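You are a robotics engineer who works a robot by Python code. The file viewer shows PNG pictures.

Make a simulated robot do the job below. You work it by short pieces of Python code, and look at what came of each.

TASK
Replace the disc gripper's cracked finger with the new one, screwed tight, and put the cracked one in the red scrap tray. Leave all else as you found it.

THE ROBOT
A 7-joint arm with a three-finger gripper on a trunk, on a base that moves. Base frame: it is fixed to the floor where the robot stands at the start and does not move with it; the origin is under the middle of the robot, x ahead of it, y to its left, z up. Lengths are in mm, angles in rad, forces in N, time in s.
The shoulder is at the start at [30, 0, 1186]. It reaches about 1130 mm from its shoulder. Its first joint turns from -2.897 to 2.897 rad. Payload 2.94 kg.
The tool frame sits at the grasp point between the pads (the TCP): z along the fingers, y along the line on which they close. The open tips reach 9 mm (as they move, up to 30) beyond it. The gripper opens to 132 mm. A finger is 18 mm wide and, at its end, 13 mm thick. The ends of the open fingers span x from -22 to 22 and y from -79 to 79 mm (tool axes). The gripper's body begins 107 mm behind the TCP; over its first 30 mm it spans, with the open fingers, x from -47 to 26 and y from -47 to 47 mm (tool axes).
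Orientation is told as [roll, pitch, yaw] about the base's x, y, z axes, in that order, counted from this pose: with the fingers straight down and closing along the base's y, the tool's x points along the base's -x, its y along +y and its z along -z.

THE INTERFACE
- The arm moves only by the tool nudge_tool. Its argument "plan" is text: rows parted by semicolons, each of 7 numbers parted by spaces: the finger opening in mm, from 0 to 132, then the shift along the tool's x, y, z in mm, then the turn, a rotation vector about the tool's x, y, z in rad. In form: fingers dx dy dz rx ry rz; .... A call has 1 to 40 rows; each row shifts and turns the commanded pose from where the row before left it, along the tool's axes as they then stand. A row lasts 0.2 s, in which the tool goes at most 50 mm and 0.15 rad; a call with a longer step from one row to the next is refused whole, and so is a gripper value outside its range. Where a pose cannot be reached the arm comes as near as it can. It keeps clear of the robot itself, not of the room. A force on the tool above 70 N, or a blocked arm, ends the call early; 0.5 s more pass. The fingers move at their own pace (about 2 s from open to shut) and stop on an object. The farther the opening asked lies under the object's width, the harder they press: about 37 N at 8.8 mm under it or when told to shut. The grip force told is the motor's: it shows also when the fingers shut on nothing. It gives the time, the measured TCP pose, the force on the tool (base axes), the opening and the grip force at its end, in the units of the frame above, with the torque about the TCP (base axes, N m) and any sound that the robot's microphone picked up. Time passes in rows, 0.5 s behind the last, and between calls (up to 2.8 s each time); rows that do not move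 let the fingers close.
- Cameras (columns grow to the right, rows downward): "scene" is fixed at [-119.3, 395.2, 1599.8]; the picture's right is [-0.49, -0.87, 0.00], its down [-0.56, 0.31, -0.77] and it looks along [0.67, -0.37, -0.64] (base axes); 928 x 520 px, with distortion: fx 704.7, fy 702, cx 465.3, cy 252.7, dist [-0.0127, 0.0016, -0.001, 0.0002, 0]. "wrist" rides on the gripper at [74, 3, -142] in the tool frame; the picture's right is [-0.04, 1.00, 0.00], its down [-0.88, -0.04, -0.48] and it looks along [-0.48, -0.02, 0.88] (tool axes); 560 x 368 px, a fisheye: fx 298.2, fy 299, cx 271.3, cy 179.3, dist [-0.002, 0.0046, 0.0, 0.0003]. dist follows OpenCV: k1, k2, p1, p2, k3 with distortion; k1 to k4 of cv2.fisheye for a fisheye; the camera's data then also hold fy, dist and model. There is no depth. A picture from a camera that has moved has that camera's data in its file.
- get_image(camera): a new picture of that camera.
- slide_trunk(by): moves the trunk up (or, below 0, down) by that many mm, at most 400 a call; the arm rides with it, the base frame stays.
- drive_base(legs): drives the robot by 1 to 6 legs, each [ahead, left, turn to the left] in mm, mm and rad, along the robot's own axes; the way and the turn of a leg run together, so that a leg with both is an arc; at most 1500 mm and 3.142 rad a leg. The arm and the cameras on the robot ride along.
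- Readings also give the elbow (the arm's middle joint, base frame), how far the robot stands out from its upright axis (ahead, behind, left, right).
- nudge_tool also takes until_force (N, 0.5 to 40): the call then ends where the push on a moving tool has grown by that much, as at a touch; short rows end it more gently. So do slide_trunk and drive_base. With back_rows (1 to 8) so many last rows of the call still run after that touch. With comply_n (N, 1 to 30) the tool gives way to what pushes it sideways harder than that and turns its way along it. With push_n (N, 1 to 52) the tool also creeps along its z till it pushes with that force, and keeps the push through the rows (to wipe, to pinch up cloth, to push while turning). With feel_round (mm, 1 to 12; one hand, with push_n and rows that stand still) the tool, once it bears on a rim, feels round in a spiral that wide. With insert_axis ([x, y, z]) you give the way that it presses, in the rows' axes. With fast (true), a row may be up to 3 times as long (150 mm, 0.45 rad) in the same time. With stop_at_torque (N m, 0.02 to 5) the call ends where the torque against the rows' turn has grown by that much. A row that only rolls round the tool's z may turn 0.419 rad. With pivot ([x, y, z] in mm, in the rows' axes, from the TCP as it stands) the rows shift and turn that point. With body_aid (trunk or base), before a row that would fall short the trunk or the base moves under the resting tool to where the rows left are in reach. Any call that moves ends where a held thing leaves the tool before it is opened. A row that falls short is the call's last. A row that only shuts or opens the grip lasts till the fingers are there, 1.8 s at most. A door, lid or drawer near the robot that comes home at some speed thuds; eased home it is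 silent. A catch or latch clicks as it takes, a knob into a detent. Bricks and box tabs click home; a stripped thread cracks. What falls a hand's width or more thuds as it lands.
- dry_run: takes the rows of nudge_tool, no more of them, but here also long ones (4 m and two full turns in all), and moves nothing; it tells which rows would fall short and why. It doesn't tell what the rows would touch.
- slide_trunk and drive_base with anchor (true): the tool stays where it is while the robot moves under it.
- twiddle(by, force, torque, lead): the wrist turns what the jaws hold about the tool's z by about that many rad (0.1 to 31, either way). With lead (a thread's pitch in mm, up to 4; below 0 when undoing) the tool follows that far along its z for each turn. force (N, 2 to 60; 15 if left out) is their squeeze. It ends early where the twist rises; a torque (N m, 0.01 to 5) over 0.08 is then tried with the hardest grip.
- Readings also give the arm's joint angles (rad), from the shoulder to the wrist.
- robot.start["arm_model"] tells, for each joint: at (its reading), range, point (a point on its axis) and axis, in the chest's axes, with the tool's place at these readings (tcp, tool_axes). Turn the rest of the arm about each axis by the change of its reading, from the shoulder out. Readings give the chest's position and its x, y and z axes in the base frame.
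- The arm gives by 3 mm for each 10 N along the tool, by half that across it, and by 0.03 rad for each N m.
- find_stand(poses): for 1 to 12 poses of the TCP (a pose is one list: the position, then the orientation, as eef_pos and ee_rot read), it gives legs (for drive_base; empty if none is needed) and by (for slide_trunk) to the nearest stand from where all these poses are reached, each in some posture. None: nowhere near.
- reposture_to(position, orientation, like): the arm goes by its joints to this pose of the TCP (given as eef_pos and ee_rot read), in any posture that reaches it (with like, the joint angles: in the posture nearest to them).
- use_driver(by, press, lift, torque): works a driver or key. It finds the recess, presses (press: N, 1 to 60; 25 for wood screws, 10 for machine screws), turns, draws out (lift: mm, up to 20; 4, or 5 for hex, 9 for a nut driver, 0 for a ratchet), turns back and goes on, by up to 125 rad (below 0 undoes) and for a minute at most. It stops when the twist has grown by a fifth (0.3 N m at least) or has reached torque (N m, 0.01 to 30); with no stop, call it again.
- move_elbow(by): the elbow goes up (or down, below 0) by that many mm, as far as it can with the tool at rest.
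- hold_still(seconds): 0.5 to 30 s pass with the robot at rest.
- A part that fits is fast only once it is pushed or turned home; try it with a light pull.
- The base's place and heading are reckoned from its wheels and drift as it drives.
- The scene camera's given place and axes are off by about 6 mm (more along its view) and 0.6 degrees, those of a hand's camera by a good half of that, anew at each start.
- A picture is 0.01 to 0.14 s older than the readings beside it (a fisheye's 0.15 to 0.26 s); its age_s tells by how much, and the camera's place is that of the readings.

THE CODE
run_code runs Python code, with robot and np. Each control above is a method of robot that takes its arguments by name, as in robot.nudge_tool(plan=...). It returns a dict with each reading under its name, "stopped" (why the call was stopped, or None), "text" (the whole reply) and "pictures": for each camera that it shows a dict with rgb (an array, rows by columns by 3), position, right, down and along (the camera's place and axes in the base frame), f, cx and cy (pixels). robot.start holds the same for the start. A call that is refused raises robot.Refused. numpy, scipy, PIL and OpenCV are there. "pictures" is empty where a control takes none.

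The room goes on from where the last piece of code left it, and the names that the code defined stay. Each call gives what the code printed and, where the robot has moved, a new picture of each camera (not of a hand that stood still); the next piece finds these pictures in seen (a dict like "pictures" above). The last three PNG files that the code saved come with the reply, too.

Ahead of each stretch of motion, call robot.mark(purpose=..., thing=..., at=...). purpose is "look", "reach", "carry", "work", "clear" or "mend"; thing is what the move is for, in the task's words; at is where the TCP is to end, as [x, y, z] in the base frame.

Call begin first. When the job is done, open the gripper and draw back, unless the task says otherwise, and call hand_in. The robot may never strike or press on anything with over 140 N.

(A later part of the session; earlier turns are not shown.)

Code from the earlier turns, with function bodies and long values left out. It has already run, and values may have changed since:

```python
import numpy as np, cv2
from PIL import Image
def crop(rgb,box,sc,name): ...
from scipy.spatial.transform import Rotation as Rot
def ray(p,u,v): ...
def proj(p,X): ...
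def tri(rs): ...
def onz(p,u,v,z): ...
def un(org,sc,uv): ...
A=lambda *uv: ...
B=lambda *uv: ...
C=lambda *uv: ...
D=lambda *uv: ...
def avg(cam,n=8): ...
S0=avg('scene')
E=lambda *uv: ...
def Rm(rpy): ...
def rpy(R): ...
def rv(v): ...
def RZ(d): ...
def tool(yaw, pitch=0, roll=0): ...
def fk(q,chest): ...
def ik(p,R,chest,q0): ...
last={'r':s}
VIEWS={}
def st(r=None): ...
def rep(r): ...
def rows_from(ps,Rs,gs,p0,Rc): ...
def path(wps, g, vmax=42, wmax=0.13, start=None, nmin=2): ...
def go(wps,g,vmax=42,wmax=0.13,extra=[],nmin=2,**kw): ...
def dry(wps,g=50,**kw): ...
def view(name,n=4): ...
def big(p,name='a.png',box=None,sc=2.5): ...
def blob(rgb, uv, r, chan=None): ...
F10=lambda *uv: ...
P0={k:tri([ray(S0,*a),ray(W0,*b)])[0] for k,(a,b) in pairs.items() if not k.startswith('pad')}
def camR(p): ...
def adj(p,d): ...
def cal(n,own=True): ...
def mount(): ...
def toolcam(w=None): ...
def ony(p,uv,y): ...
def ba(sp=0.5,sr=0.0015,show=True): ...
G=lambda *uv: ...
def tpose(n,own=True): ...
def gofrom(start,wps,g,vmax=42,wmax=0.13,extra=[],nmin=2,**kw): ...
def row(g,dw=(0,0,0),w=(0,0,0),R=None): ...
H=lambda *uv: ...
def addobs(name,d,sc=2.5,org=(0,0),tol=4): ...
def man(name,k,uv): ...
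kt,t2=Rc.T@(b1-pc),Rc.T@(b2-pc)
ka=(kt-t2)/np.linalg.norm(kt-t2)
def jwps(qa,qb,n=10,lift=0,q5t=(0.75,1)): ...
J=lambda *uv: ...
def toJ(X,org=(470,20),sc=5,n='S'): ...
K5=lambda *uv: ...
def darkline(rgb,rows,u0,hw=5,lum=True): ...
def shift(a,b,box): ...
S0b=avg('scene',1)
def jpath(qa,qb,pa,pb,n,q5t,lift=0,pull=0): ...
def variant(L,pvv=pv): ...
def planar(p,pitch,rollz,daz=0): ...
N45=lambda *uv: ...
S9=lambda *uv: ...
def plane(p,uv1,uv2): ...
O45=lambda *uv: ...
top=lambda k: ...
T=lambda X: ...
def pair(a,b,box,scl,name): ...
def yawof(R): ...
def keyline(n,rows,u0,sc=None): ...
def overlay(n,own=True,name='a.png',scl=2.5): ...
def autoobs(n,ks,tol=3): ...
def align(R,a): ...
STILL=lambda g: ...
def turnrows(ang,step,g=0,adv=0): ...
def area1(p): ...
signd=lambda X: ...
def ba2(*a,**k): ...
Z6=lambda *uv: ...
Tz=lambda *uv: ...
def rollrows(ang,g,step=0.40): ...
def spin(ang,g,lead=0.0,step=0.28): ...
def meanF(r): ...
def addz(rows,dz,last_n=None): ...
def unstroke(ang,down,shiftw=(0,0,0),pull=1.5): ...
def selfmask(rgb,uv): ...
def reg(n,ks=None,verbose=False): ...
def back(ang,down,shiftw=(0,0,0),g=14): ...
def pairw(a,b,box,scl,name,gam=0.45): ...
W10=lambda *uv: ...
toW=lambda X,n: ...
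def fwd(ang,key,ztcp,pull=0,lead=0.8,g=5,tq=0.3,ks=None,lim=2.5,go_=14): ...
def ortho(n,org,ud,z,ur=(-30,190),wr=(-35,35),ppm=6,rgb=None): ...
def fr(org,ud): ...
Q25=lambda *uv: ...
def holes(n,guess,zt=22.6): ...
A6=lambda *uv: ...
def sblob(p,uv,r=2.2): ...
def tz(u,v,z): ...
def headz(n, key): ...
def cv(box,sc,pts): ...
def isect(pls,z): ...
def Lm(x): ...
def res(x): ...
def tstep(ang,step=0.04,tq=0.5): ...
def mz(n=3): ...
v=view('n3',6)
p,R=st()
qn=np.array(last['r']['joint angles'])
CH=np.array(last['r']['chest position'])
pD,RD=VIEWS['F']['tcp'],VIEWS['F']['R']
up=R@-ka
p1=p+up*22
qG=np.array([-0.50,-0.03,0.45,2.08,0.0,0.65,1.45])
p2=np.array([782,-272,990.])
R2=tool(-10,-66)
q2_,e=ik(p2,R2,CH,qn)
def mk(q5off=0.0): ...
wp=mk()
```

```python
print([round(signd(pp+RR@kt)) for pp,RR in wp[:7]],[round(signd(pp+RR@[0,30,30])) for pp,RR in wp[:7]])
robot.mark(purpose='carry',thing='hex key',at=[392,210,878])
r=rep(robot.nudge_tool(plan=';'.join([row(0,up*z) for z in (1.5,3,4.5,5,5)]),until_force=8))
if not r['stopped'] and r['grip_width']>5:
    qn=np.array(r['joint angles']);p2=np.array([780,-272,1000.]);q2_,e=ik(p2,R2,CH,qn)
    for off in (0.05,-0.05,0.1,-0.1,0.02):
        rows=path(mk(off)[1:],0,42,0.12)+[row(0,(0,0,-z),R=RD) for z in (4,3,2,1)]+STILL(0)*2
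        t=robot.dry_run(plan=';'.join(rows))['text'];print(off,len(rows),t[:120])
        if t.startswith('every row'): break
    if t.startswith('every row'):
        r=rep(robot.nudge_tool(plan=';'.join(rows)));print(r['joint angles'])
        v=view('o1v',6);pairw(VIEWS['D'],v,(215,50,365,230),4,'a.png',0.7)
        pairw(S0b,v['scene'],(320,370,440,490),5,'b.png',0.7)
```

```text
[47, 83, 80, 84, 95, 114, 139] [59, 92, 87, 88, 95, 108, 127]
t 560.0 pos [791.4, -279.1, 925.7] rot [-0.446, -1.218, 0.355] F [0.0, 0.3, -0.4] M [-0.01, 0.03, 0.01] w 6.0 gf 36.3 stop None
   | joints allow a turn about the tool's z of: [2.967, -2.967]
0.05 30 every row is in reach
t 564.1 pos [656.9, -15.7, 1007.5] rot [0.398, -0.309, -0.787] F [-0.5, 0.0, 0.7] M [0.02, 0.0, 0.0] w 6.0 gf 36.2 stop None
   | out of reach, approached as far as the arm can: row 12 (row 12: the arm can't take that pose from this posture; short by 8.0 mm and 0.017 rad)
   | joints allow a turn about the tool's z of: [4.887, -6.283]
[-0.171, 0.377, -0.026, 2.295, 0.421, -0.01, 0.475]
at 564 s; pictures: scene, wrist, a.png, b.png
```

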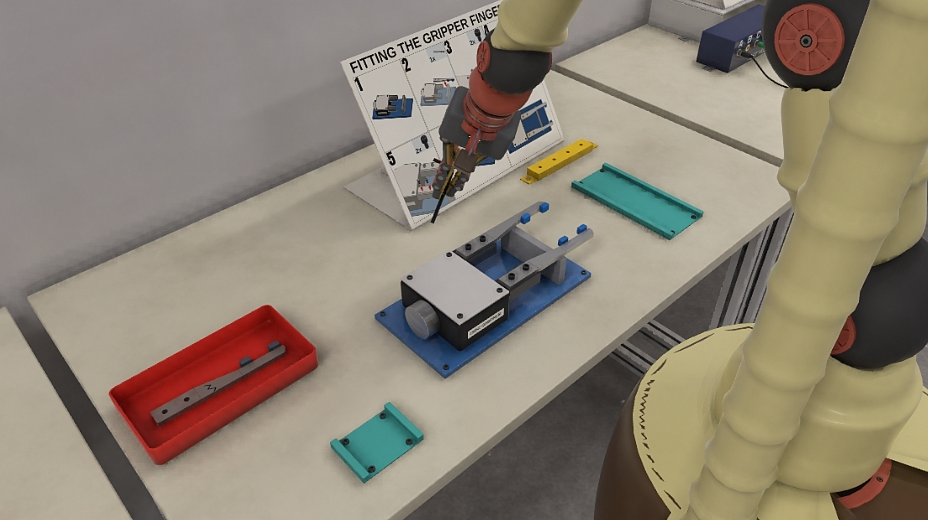

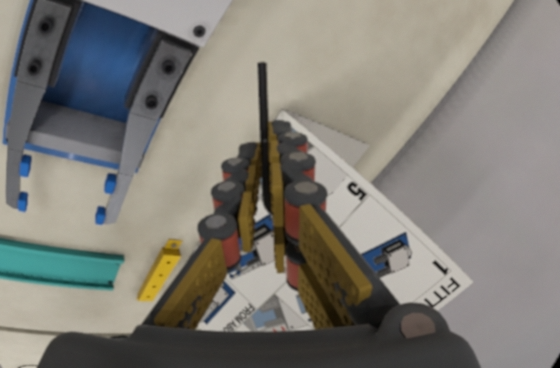

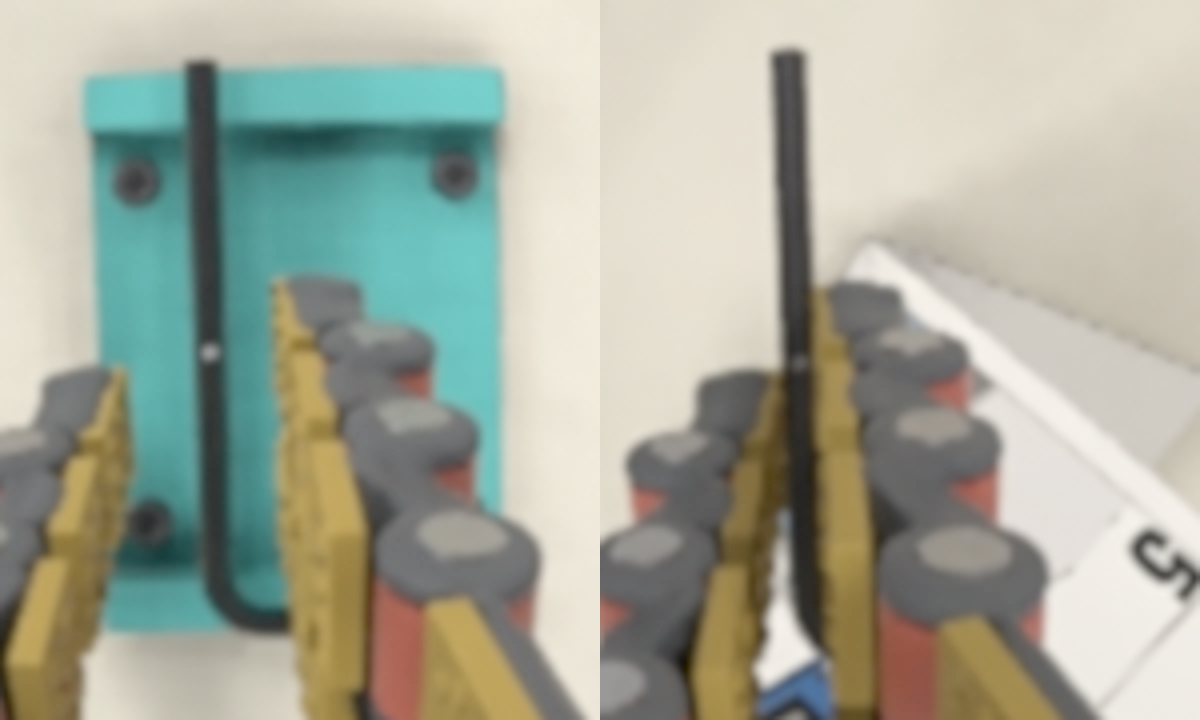

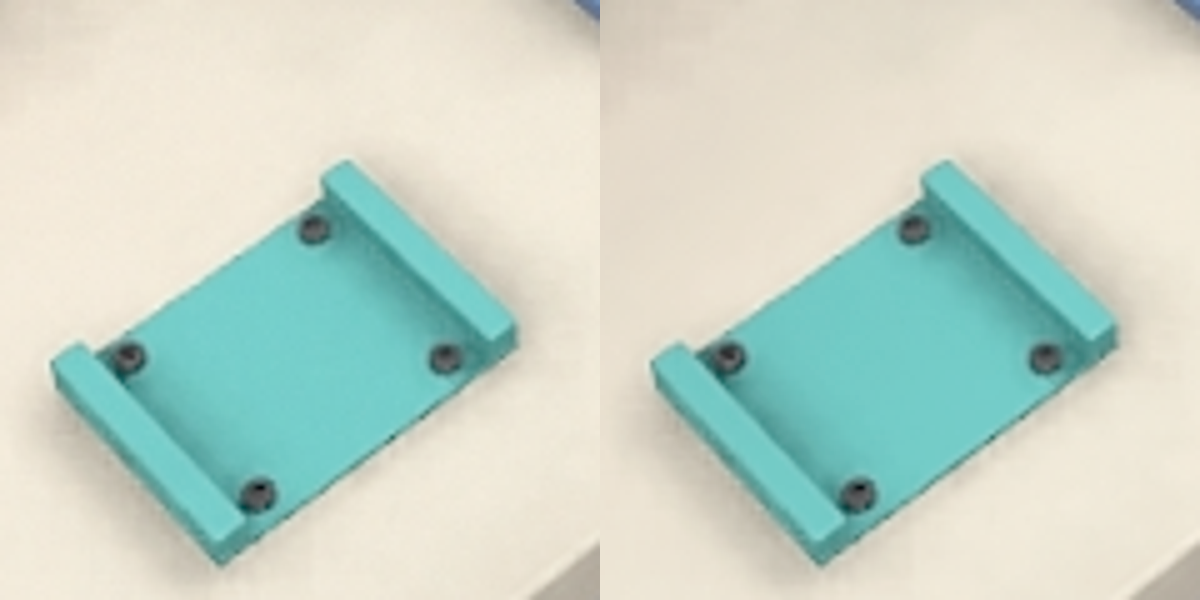

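```python
print(last['r']['text'])
p,R=st();qn=np.array(last['r']['joint angles']);CH=np.array(last['r']['chest position'])
pf,Rf,_=fk(qn,CH);print(pf,p)
def mk2(q5,hold=0.6,dq3=0.0):
    qe=qG.copy();qe[4]=q5;out=[]
    for t in np.linspace(0,1,7)[1:]:
        q=qn+(qe-qn)*t;q[4]=qn[4]+(q5-qn[4])*np.clip((t-hold)/(1-hold),0,1);q[5]=qn[5]+(qe[5]-qn[5])*t**0.8
        pp,RR,_=fk(q,CH);out.append((pp+(p-pf)*(1-t),RR))
    out+=[(np.array([400,185,950.]),RD@rv([0,-0.05,0])),(pD+(0,1,30),RD)]
    return out
for q5 in (0.42,0.55,0.3):
    wp=mk2(q5);rows=path(wp,0,42,0.12);print(q5,len(rows),robot.dry_run(plan=';'.join(rows))['text'][:200],[int((pp+RR@kt)[2]) for pp,RR in wp],[pp.round(0) for pp,RR in wp][:6])
```

```text
time_s: 564.1
eef_pos: [656.9, -15.7, 1007.5]
ee_rot: [0.398, -0.309, -0.787]
contact_force: [-0.5, 0.0, 0.7]
moment: [0.02, 0.0, 0.0]
grip_width: 6.0
grasp_force: 36.2
joint angles: [-0.171, 0.377, -0.026, 2.295, 0.421, -0.01, 0.475]
elbow: [294.1, -77.7, 1587.7]
out of reach, approached as far as the arm can: row 12 (row 12: the arm can't take that pose from this posture; short by 8.0 mm and 0.017 rad)
joints allow a turn about the tool's z of: [4.887, -6.283]
trunk travel left (down, up): [-249.0, 291.0]
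robot x, y, heading: [69.5, -113.5, -0.002]
stands out: [623.0, 295.0, 274.0, 270.0]
chest position: [75.7, -109.9, 1183.9]
chest axes: [[1.0, 0.0, -0.0042], [0.0, 1.0, -0.0016], [0.0042, 0.0016, 1.0]]
[ 655.61  -14.25 1012.06] [ 656.9  -15.7 1007.5]
0.42 15 every row is in reach [954, 963, 972, 982, 991, 999, 920, 881] [array([ 615.,   24., 1004.]), array([ 579.,   57., 1007.]), array([ 543.,   86., 1012.]), array([ 506.,  110., 1018.]), array([ 469.,  130., 1024.]), array([ 433.,  147., 1031.])]
0.55 16 every row is in reach [954, 963, 972, 983, 997, 1010, 920, 881] [array([ 615.,   24., 1004.]), array([ 579.,   57., 1007.]), array([ 543.,   86., 1012.]), array([ 506.,  113., 1018.]), array([ 469.,  141., 1027.]), array([ 431.,  167., 1037.])]
0.3 14 every row is in reach [954, 963, 972, 981, 987, 991, 920, 881] [array([ 615.,   24., 1004.]), array([ 579.,   57., 1007.]), array([ 543.,   86., 1012.]), array([ 506.,  108., 1017.]), array([ 471.,  121., 1022.]), array([ 436.,  128., 1027.])]
at 564 s; pictures: scene, wrist
```

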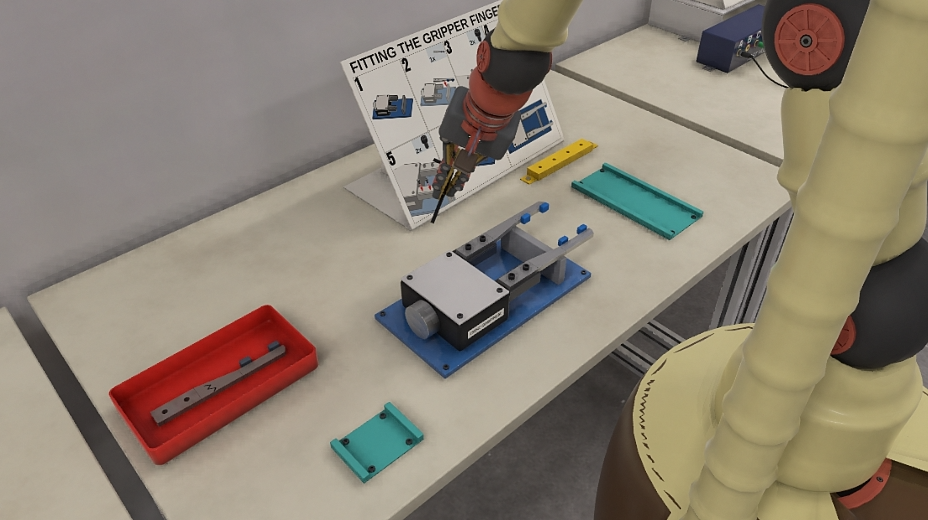

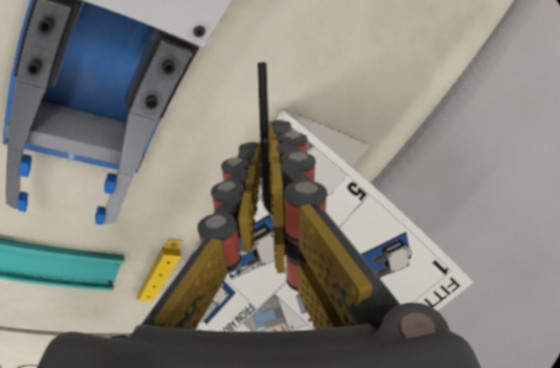

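```python
wp=mk2(0.42);wp=wp[:3]+[(np.array([470,140,995.]),Rot.from_matrix([wp[3][1],RD]).mean().as_matrix()),(np.array([408,198,945.]),RD@rv([0,-0.03,0])),(pD+(0,1,28),RD)]
rows=path(wp,0,40,0.11)+[row(0,(0,0,-z),R=RD) for z in (4,3,2,1)]+STILL(0)*2
t=robot.dry_run(plan=';'.join(rows))['text'];print(len(rows),t[:200],[(pp+RR@kt).round(0) for pp,RR in wp])
if t.startswith('every row'):
    r=rep(robot.nudge_tool(plan=';'.join(rows)));print(r['joint angles'])
    v=view('o2v',6);pairw(VIEWS['F'],v,(215,50,365,230),4,'a.png',0.7)
    pairw(S0,v['scene'],(320,370,440,490),5,'b.png',0.7)
```

```text
19 every row is in reach [array([596.,  70., 955.]), array([558., 108., 963.]), array([521., 140., 973.]), array([452., 200., 964.]), array([393., 260., 916.]), array([377., 273., 879.])]
t 568.0 pos [393.0, 206.7, 895.8] rot [-0.003, 0.319, -1.329] F [0.1, -0.9, -0.5] M [-0.01, 0.01, 0.0] w 6.0 gf 36.2 stop None
   | mean force: [0.05, 0.16, -0.31]
   | joints allow a turn about the tool's z of: [2.269, -4.538]
[-0.648, 0.417, 0.209, 2.29, 1.271, 0.307, 0.738]
at 568 s; pictures: scene, wrist, a.png, b.png
```

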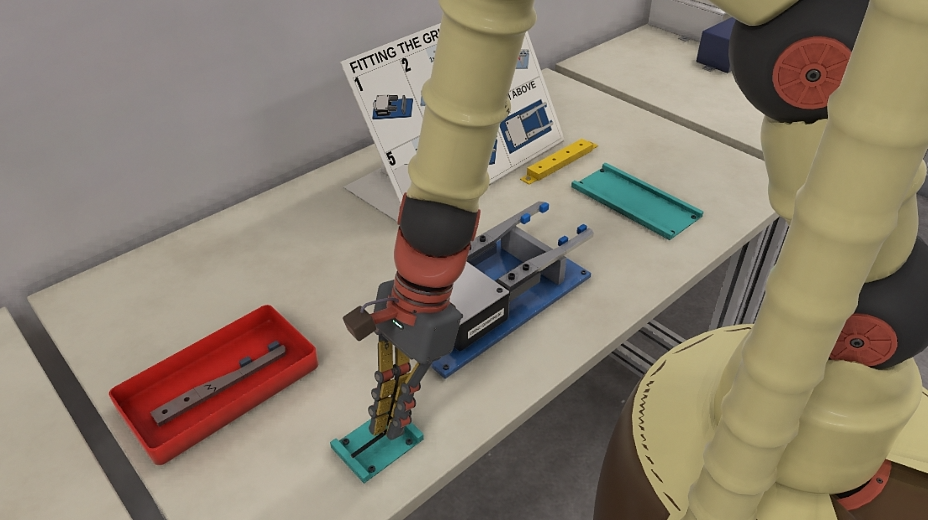

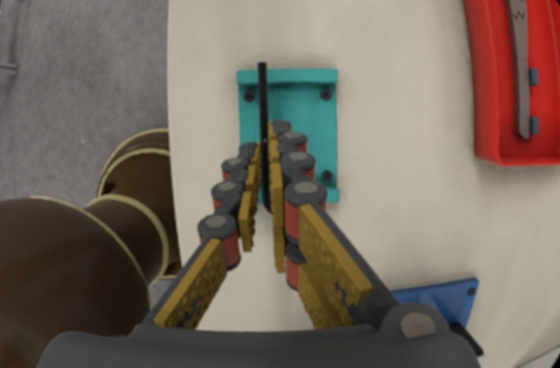

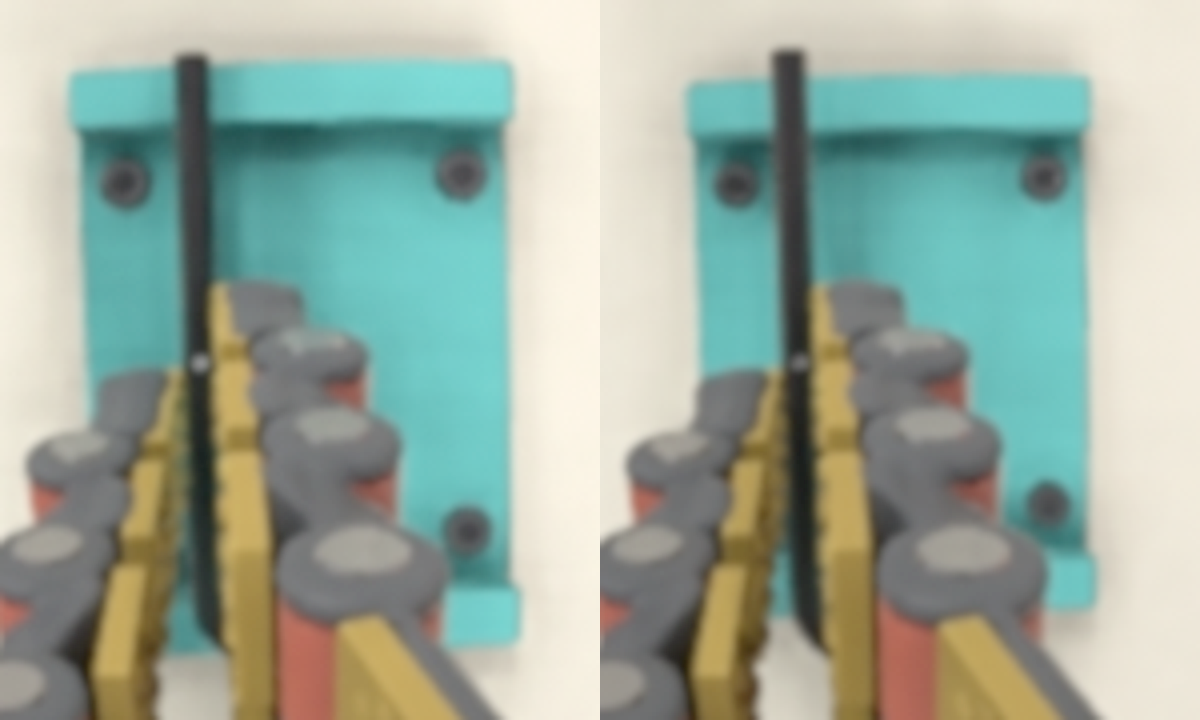

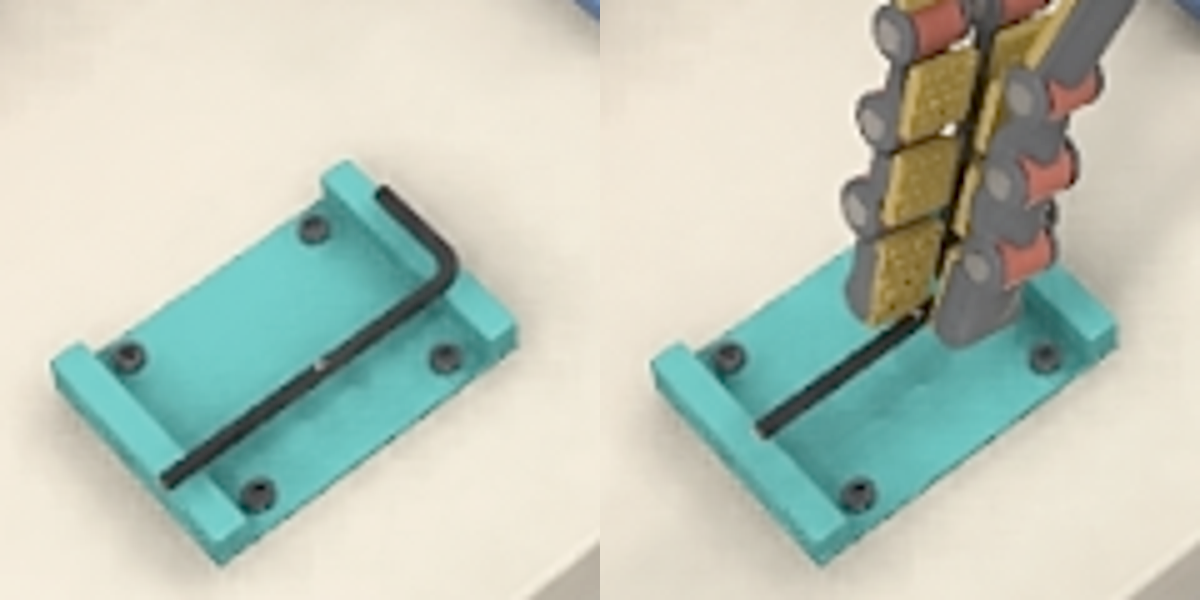

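```python
print({k:P0[k].round(1) for k in P0})
KR=[k for k in P0 if P0[k][0]<470 and P0[k][1]>150];print(KR)
pF,RF=reg('F',KR,True);pc,Rc=reg('o2v',KR,True);print(pF,rpy(RF),pc,rpy(Rc))
print('offset',pF-pc,'rot',Rot.from_matrix(RF@Rc.T).as_rotvec()*1000)
```

```text
{'nh1': array([ 577.3, -334.7,  858.8]), 'nh2': array([ 582.1, -364.2,  858.5]), 'y1': array([ 811.2, -290.8,  855.6]), 'y2': array([ 820.7, -329.8,  855.5]), 'y3': array([ 829.8, -368.4,  855.5]), 'y4': array([ 838.7, -407.1,  855.6]), 'r1': array([ 559.2, -446.7,  844.2]), 'r2': array([ 544.2, -382.7,  843.8]), 'r3': array([ 757.7, -399.7,  843.8]), 'r4': array([ 742.1, -335.3,  843.3]), 'p1': array([ 528.7, -183.4,  849.8]), 'p2': array([462.6,  98.4, 849.7]), 'c1': array([505.9, -12.3, 908.1]), 'c2': array([488.5,  61.5, 908.1]), 'c3': array([593.3,  86.4, 908.1]), 'k1': array([435.9, 205.7, 841.4]), 'k2': array([382.9, 193.3, 841.6]), 'k3': array([422.4, 262.8, 841.2]), 'k4': array([369.6, 250.4, 841.7]), 's1': array([520.9, -41.6, 909.6]), 's2': array([527.9, -70.8, 909.4]), 'o1': array([610.3, -20.4, 909.6]), 'o2': array([617. , -49.5, 909.6]), 'c4': array([610.7,  12.5, 908.1]), 'p3': array([600.2, 131. , 849.9]), 'dot': array([387.7, 224.7, 855.1]), 'g1': array([ 804.5, -260.4,  843.7]), 'st': array([ 814.6, -247.2,  929.6]), 'h1': array([520.9, -41.5, 907. ])}
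['k1', 'k2', 'k3', 'k4', 'dot']
F ['k3', 'k4'] rms 0.10 [ 0.02  2.91 -0.69] [-1.43  0.11  0.3 ]
o2v ['k3', 'k4'] rms 0.38 [-0.89  3.41 -3.41] [-1.36 -1.1  -0.26]
[392.22 205.29 878.91] [-0.    0.32 -1.33] [392.22 203.43 899.15] [-0.    0.32 -1.33]
offset [  0.     1.86 -20.24] rot [ 1.94 -2.45 -4.09]
at 568 s; pictures: none, as the robot has not moved
```

```python
robot.mark(purpose='carry',thing='hex key',at=[392.5,210,877])
rows=[row(0,(-0.15,1.3,-2)),row(0,(-0.1,1.2,-3.5)),row(0,(-0.1,0.8,-3.5))]+[row(0,(0,0,-z)) for z in (3,2.5,2,1.5,1,1,1,0.8,0.8,0.8)]+STILL(0)*2
r=rep(robot.nudge_tool(plan=';'.join(rows),until_force=3))
v=view('o3v',6);pairw(VIEWS['F'],v,(215,50,365,230),4,'a.png',0.7)
pairw(S0,v['scene'],(320,400,440,490),5,'b.png',0.7)
```

```text
t 570.9 pos [393.7, 210.0, 875.2] rot [-0.003, 0.319, -1.329] F [-1.0, -1.2, 2.4] M [0.01, 0.0, -0.01] w 6.0 gf 36.1 stop stopped in row 12: the force on the tool changed by as much as was asked; the commanded pose now lies on the row's line, as far along as the tool got
   | joints allow a turn about the tool's z of: [2.443, -4.538]
   | stopped in row 12: the force on the tool changed by as much as was asked; the commanded pose now lies on the row's line, as far along as the tool got
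at 571 s; pictures: scene, wrist, a.png, b.png
```

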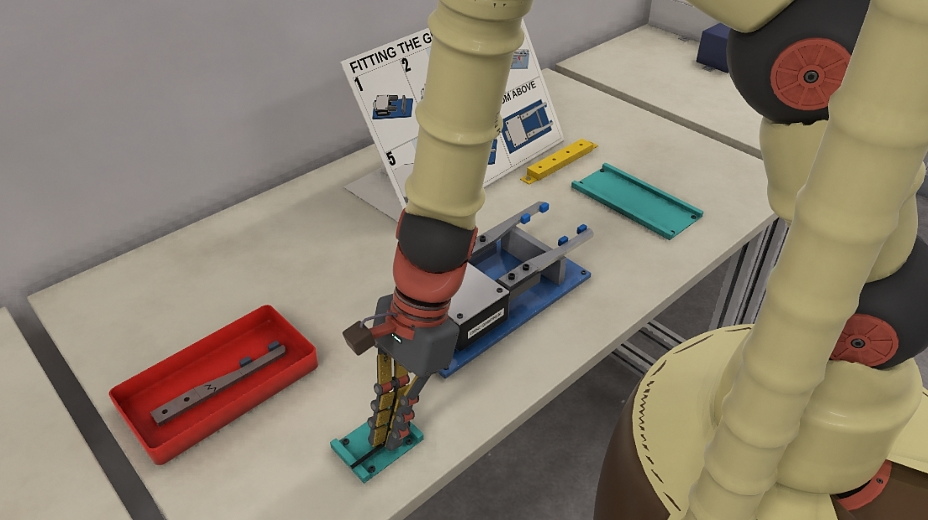

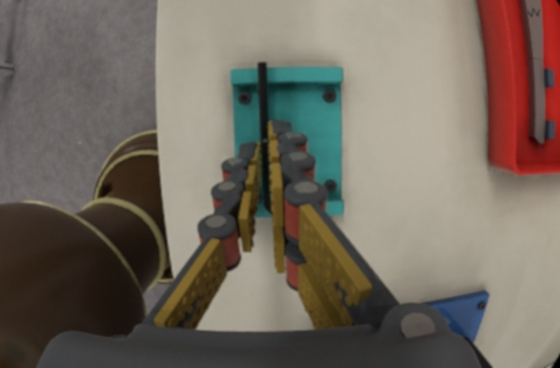

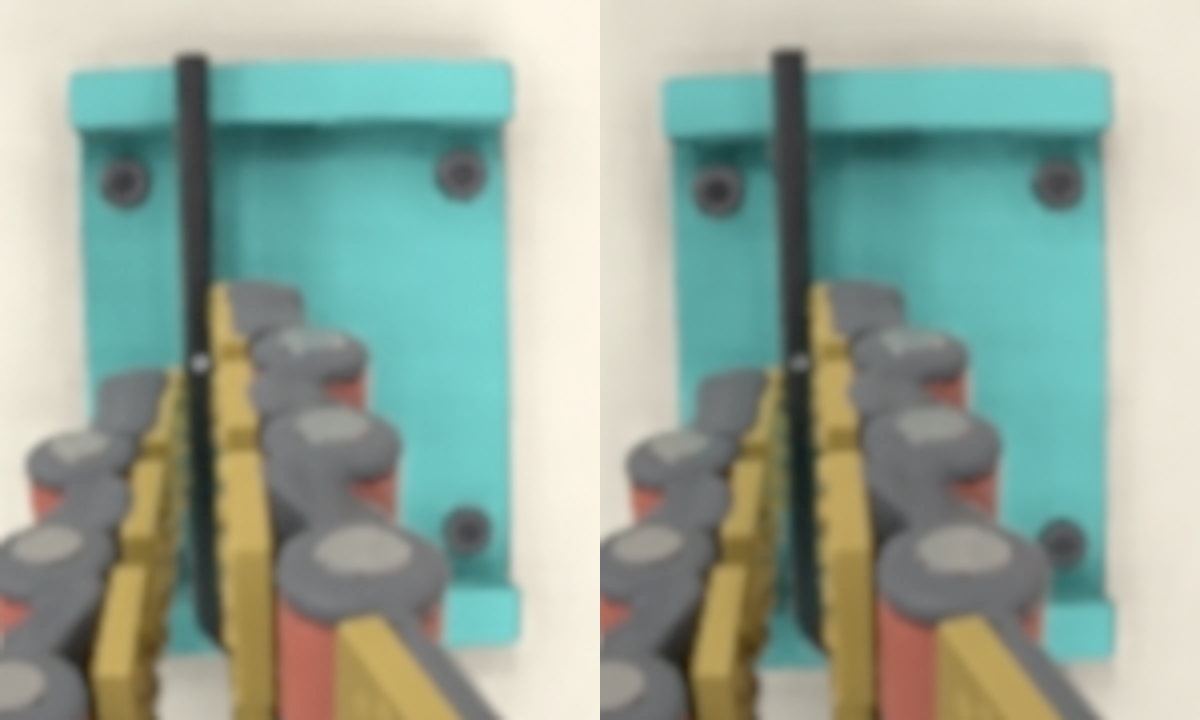

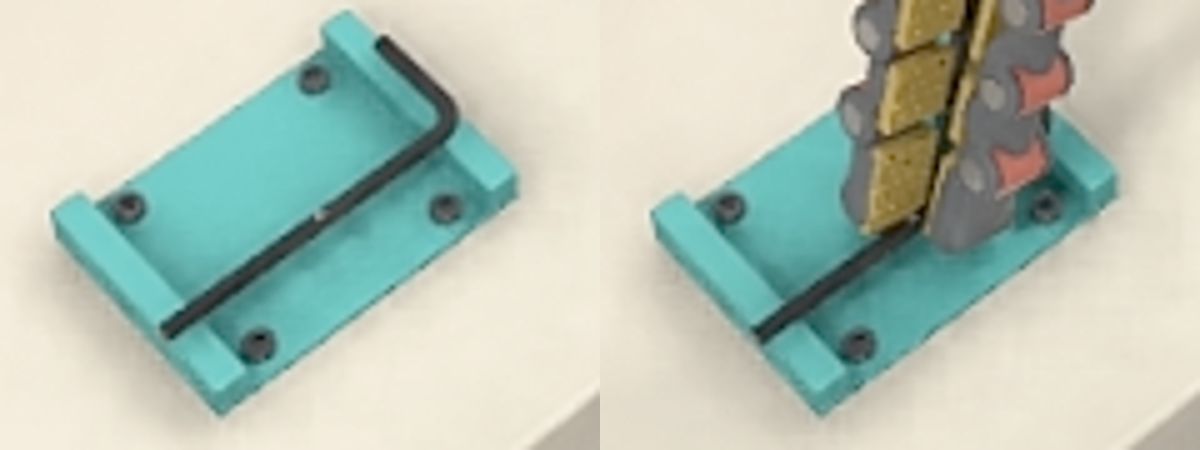

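```python
robot.mark(purpose='clear',thing='hex key',at=[370,170,1040])
r=rep(robot.nudge_tool(plan=';'.join([row(14,(0,0,0.5)),row(22,(0,0,0.3))]+[row(22,(0,0,z)) for z in (2,5,9,14)])))
v=view('p1v',4);pairw(VIEWS['D'],v,(215,50,365,230),4,'a.png',0.7)
p,R=st()
wps=[(p+(0,-8,50),R),(np.array([385,150,1060.]),tool(-66,6))]
rows=path(wps,80,40,0.11)+STILL(80);t=robot.dry_run(plan=';'.join(rows))['text'];print(t)
if t.startswith('every row'): r=rep(robot.nudge_tool(plan=';'.join(rows)))
v=view('p2v',6);big(v,'b.png',None,2.5)
W=Image.new('RGB',(928*1,1040));W.paste(Image.fromarray(S0['rgb']),(0,0));W.paste(Image.fromarray(v['scene']['rgb']),(0,520));W.resize((1392,1560),Image.LANCZOS).save('c.png')
```

```text
t 573.4 pos [394.3, 210.3, 907.6] rot [-0.004, 0.317, -1.331] F [-0.7, -0.9, 0.6] M [-0.03, -0.01, -0.02] w 21.8 gf 0.0 stop None
   | joints allow a turn about the tool's z of: [2.269, -4.538]
every row is in reach
t 575.7 pos [384.1, 150.8, 1059.7] rot [0.0, 0.107, -1.153] F [0.2, 0.3, 0.3] M [0.02, 0.03, -0.01] w 80.1 gf 0.1 stop None
   | joints allow a turn about the tool's z of: [1.222, -4.712]
at 576 s; pictures: scene, wrist, a.png, b.png, c.png
```

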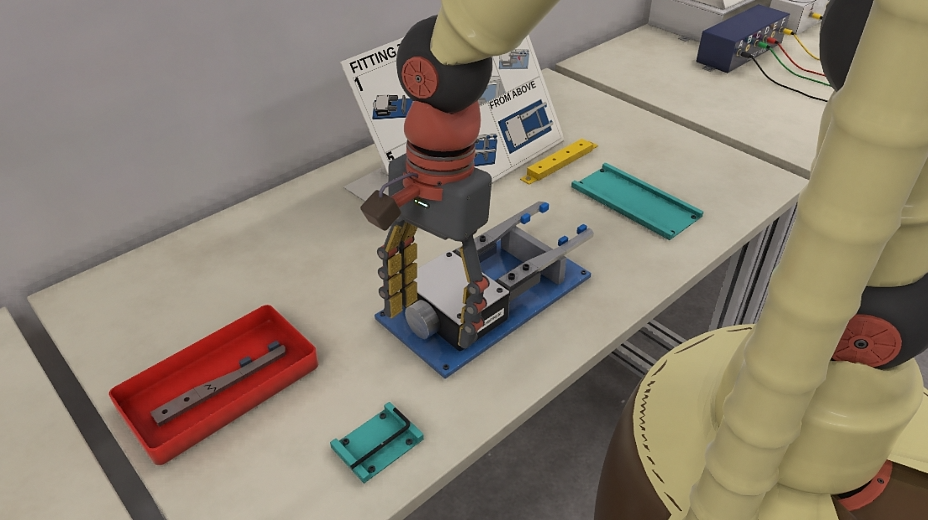

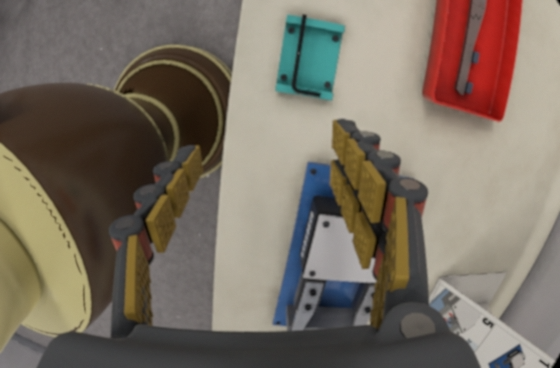

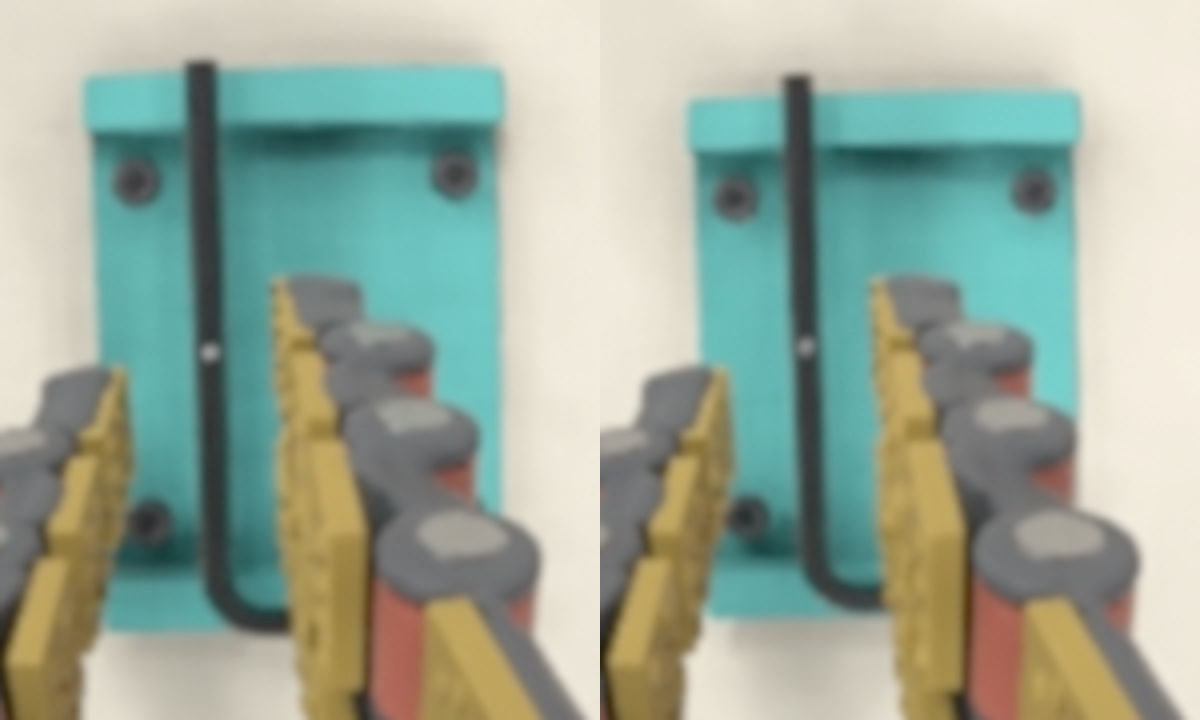

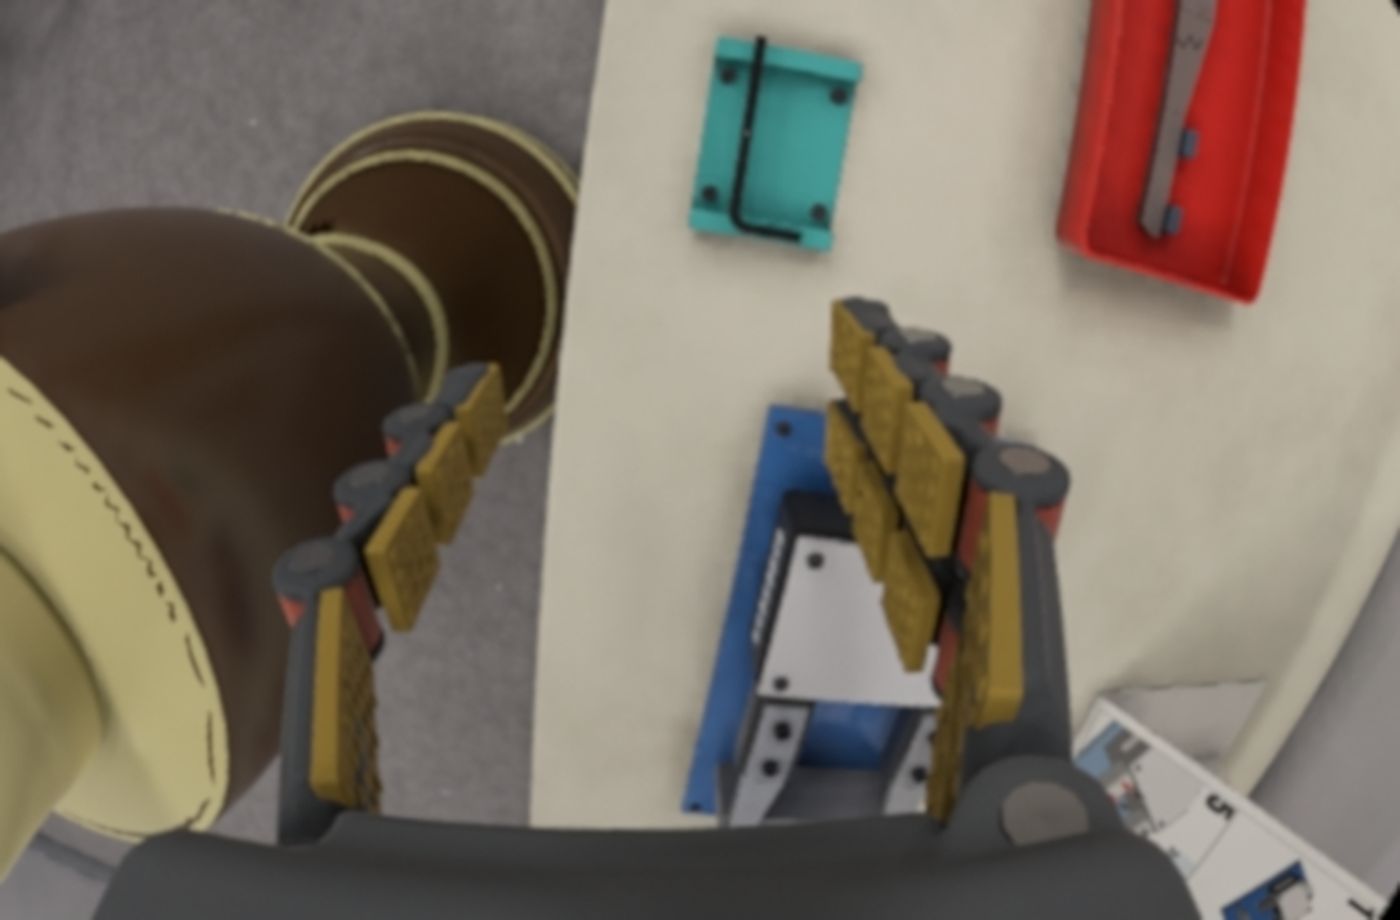

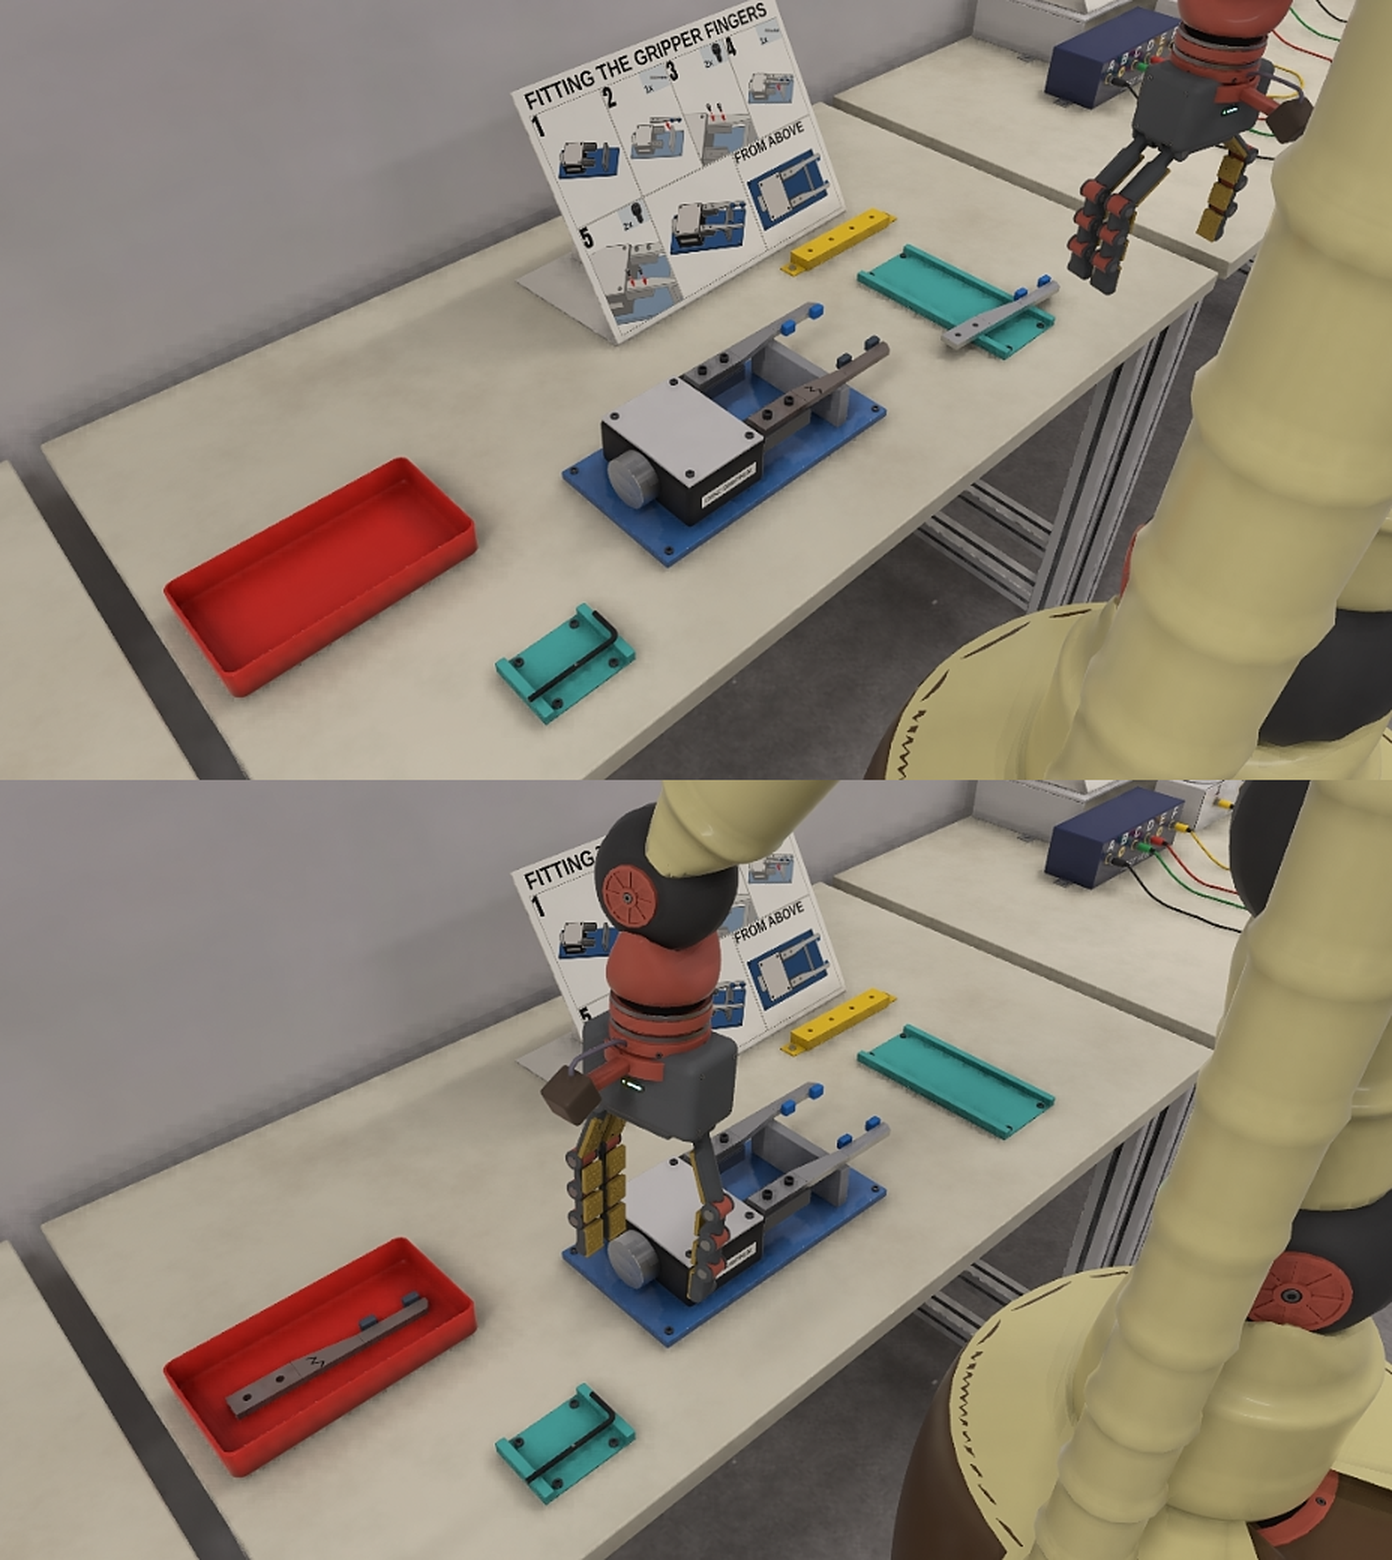

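```python
sc=avg('scene',10);pairw(S0b,sc,(490,195,605,300),6,'a.png',0.55)
print([blob(s_['rgb'],np.array(uv),3.2) for s_ in (S0b,sc) for uv in ((511.,276.),(525.4,266.9))])
```

```text
[array([511.11, 276.16]), array([525.46, 266.87]), array([511.04, 276.14]), array([525.47, 266.92])]
at 576 s; pictures: a.png
```

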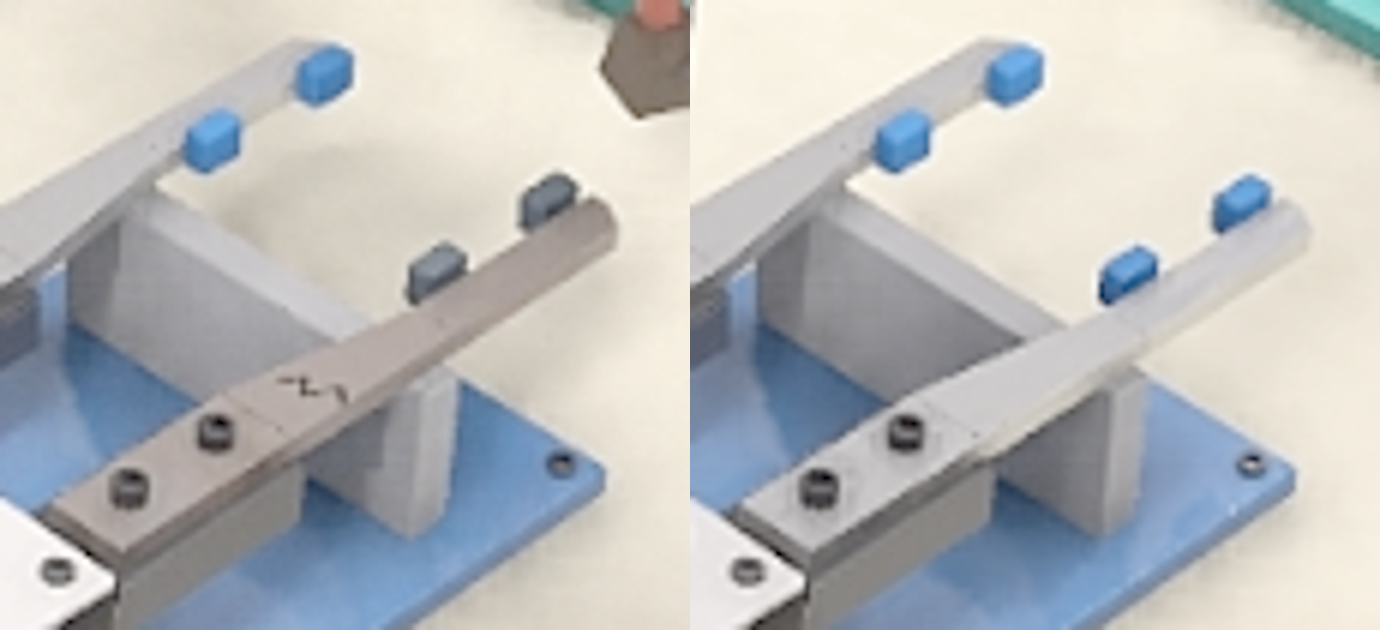

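Request:
hand_in()

```text
Handed in.
```

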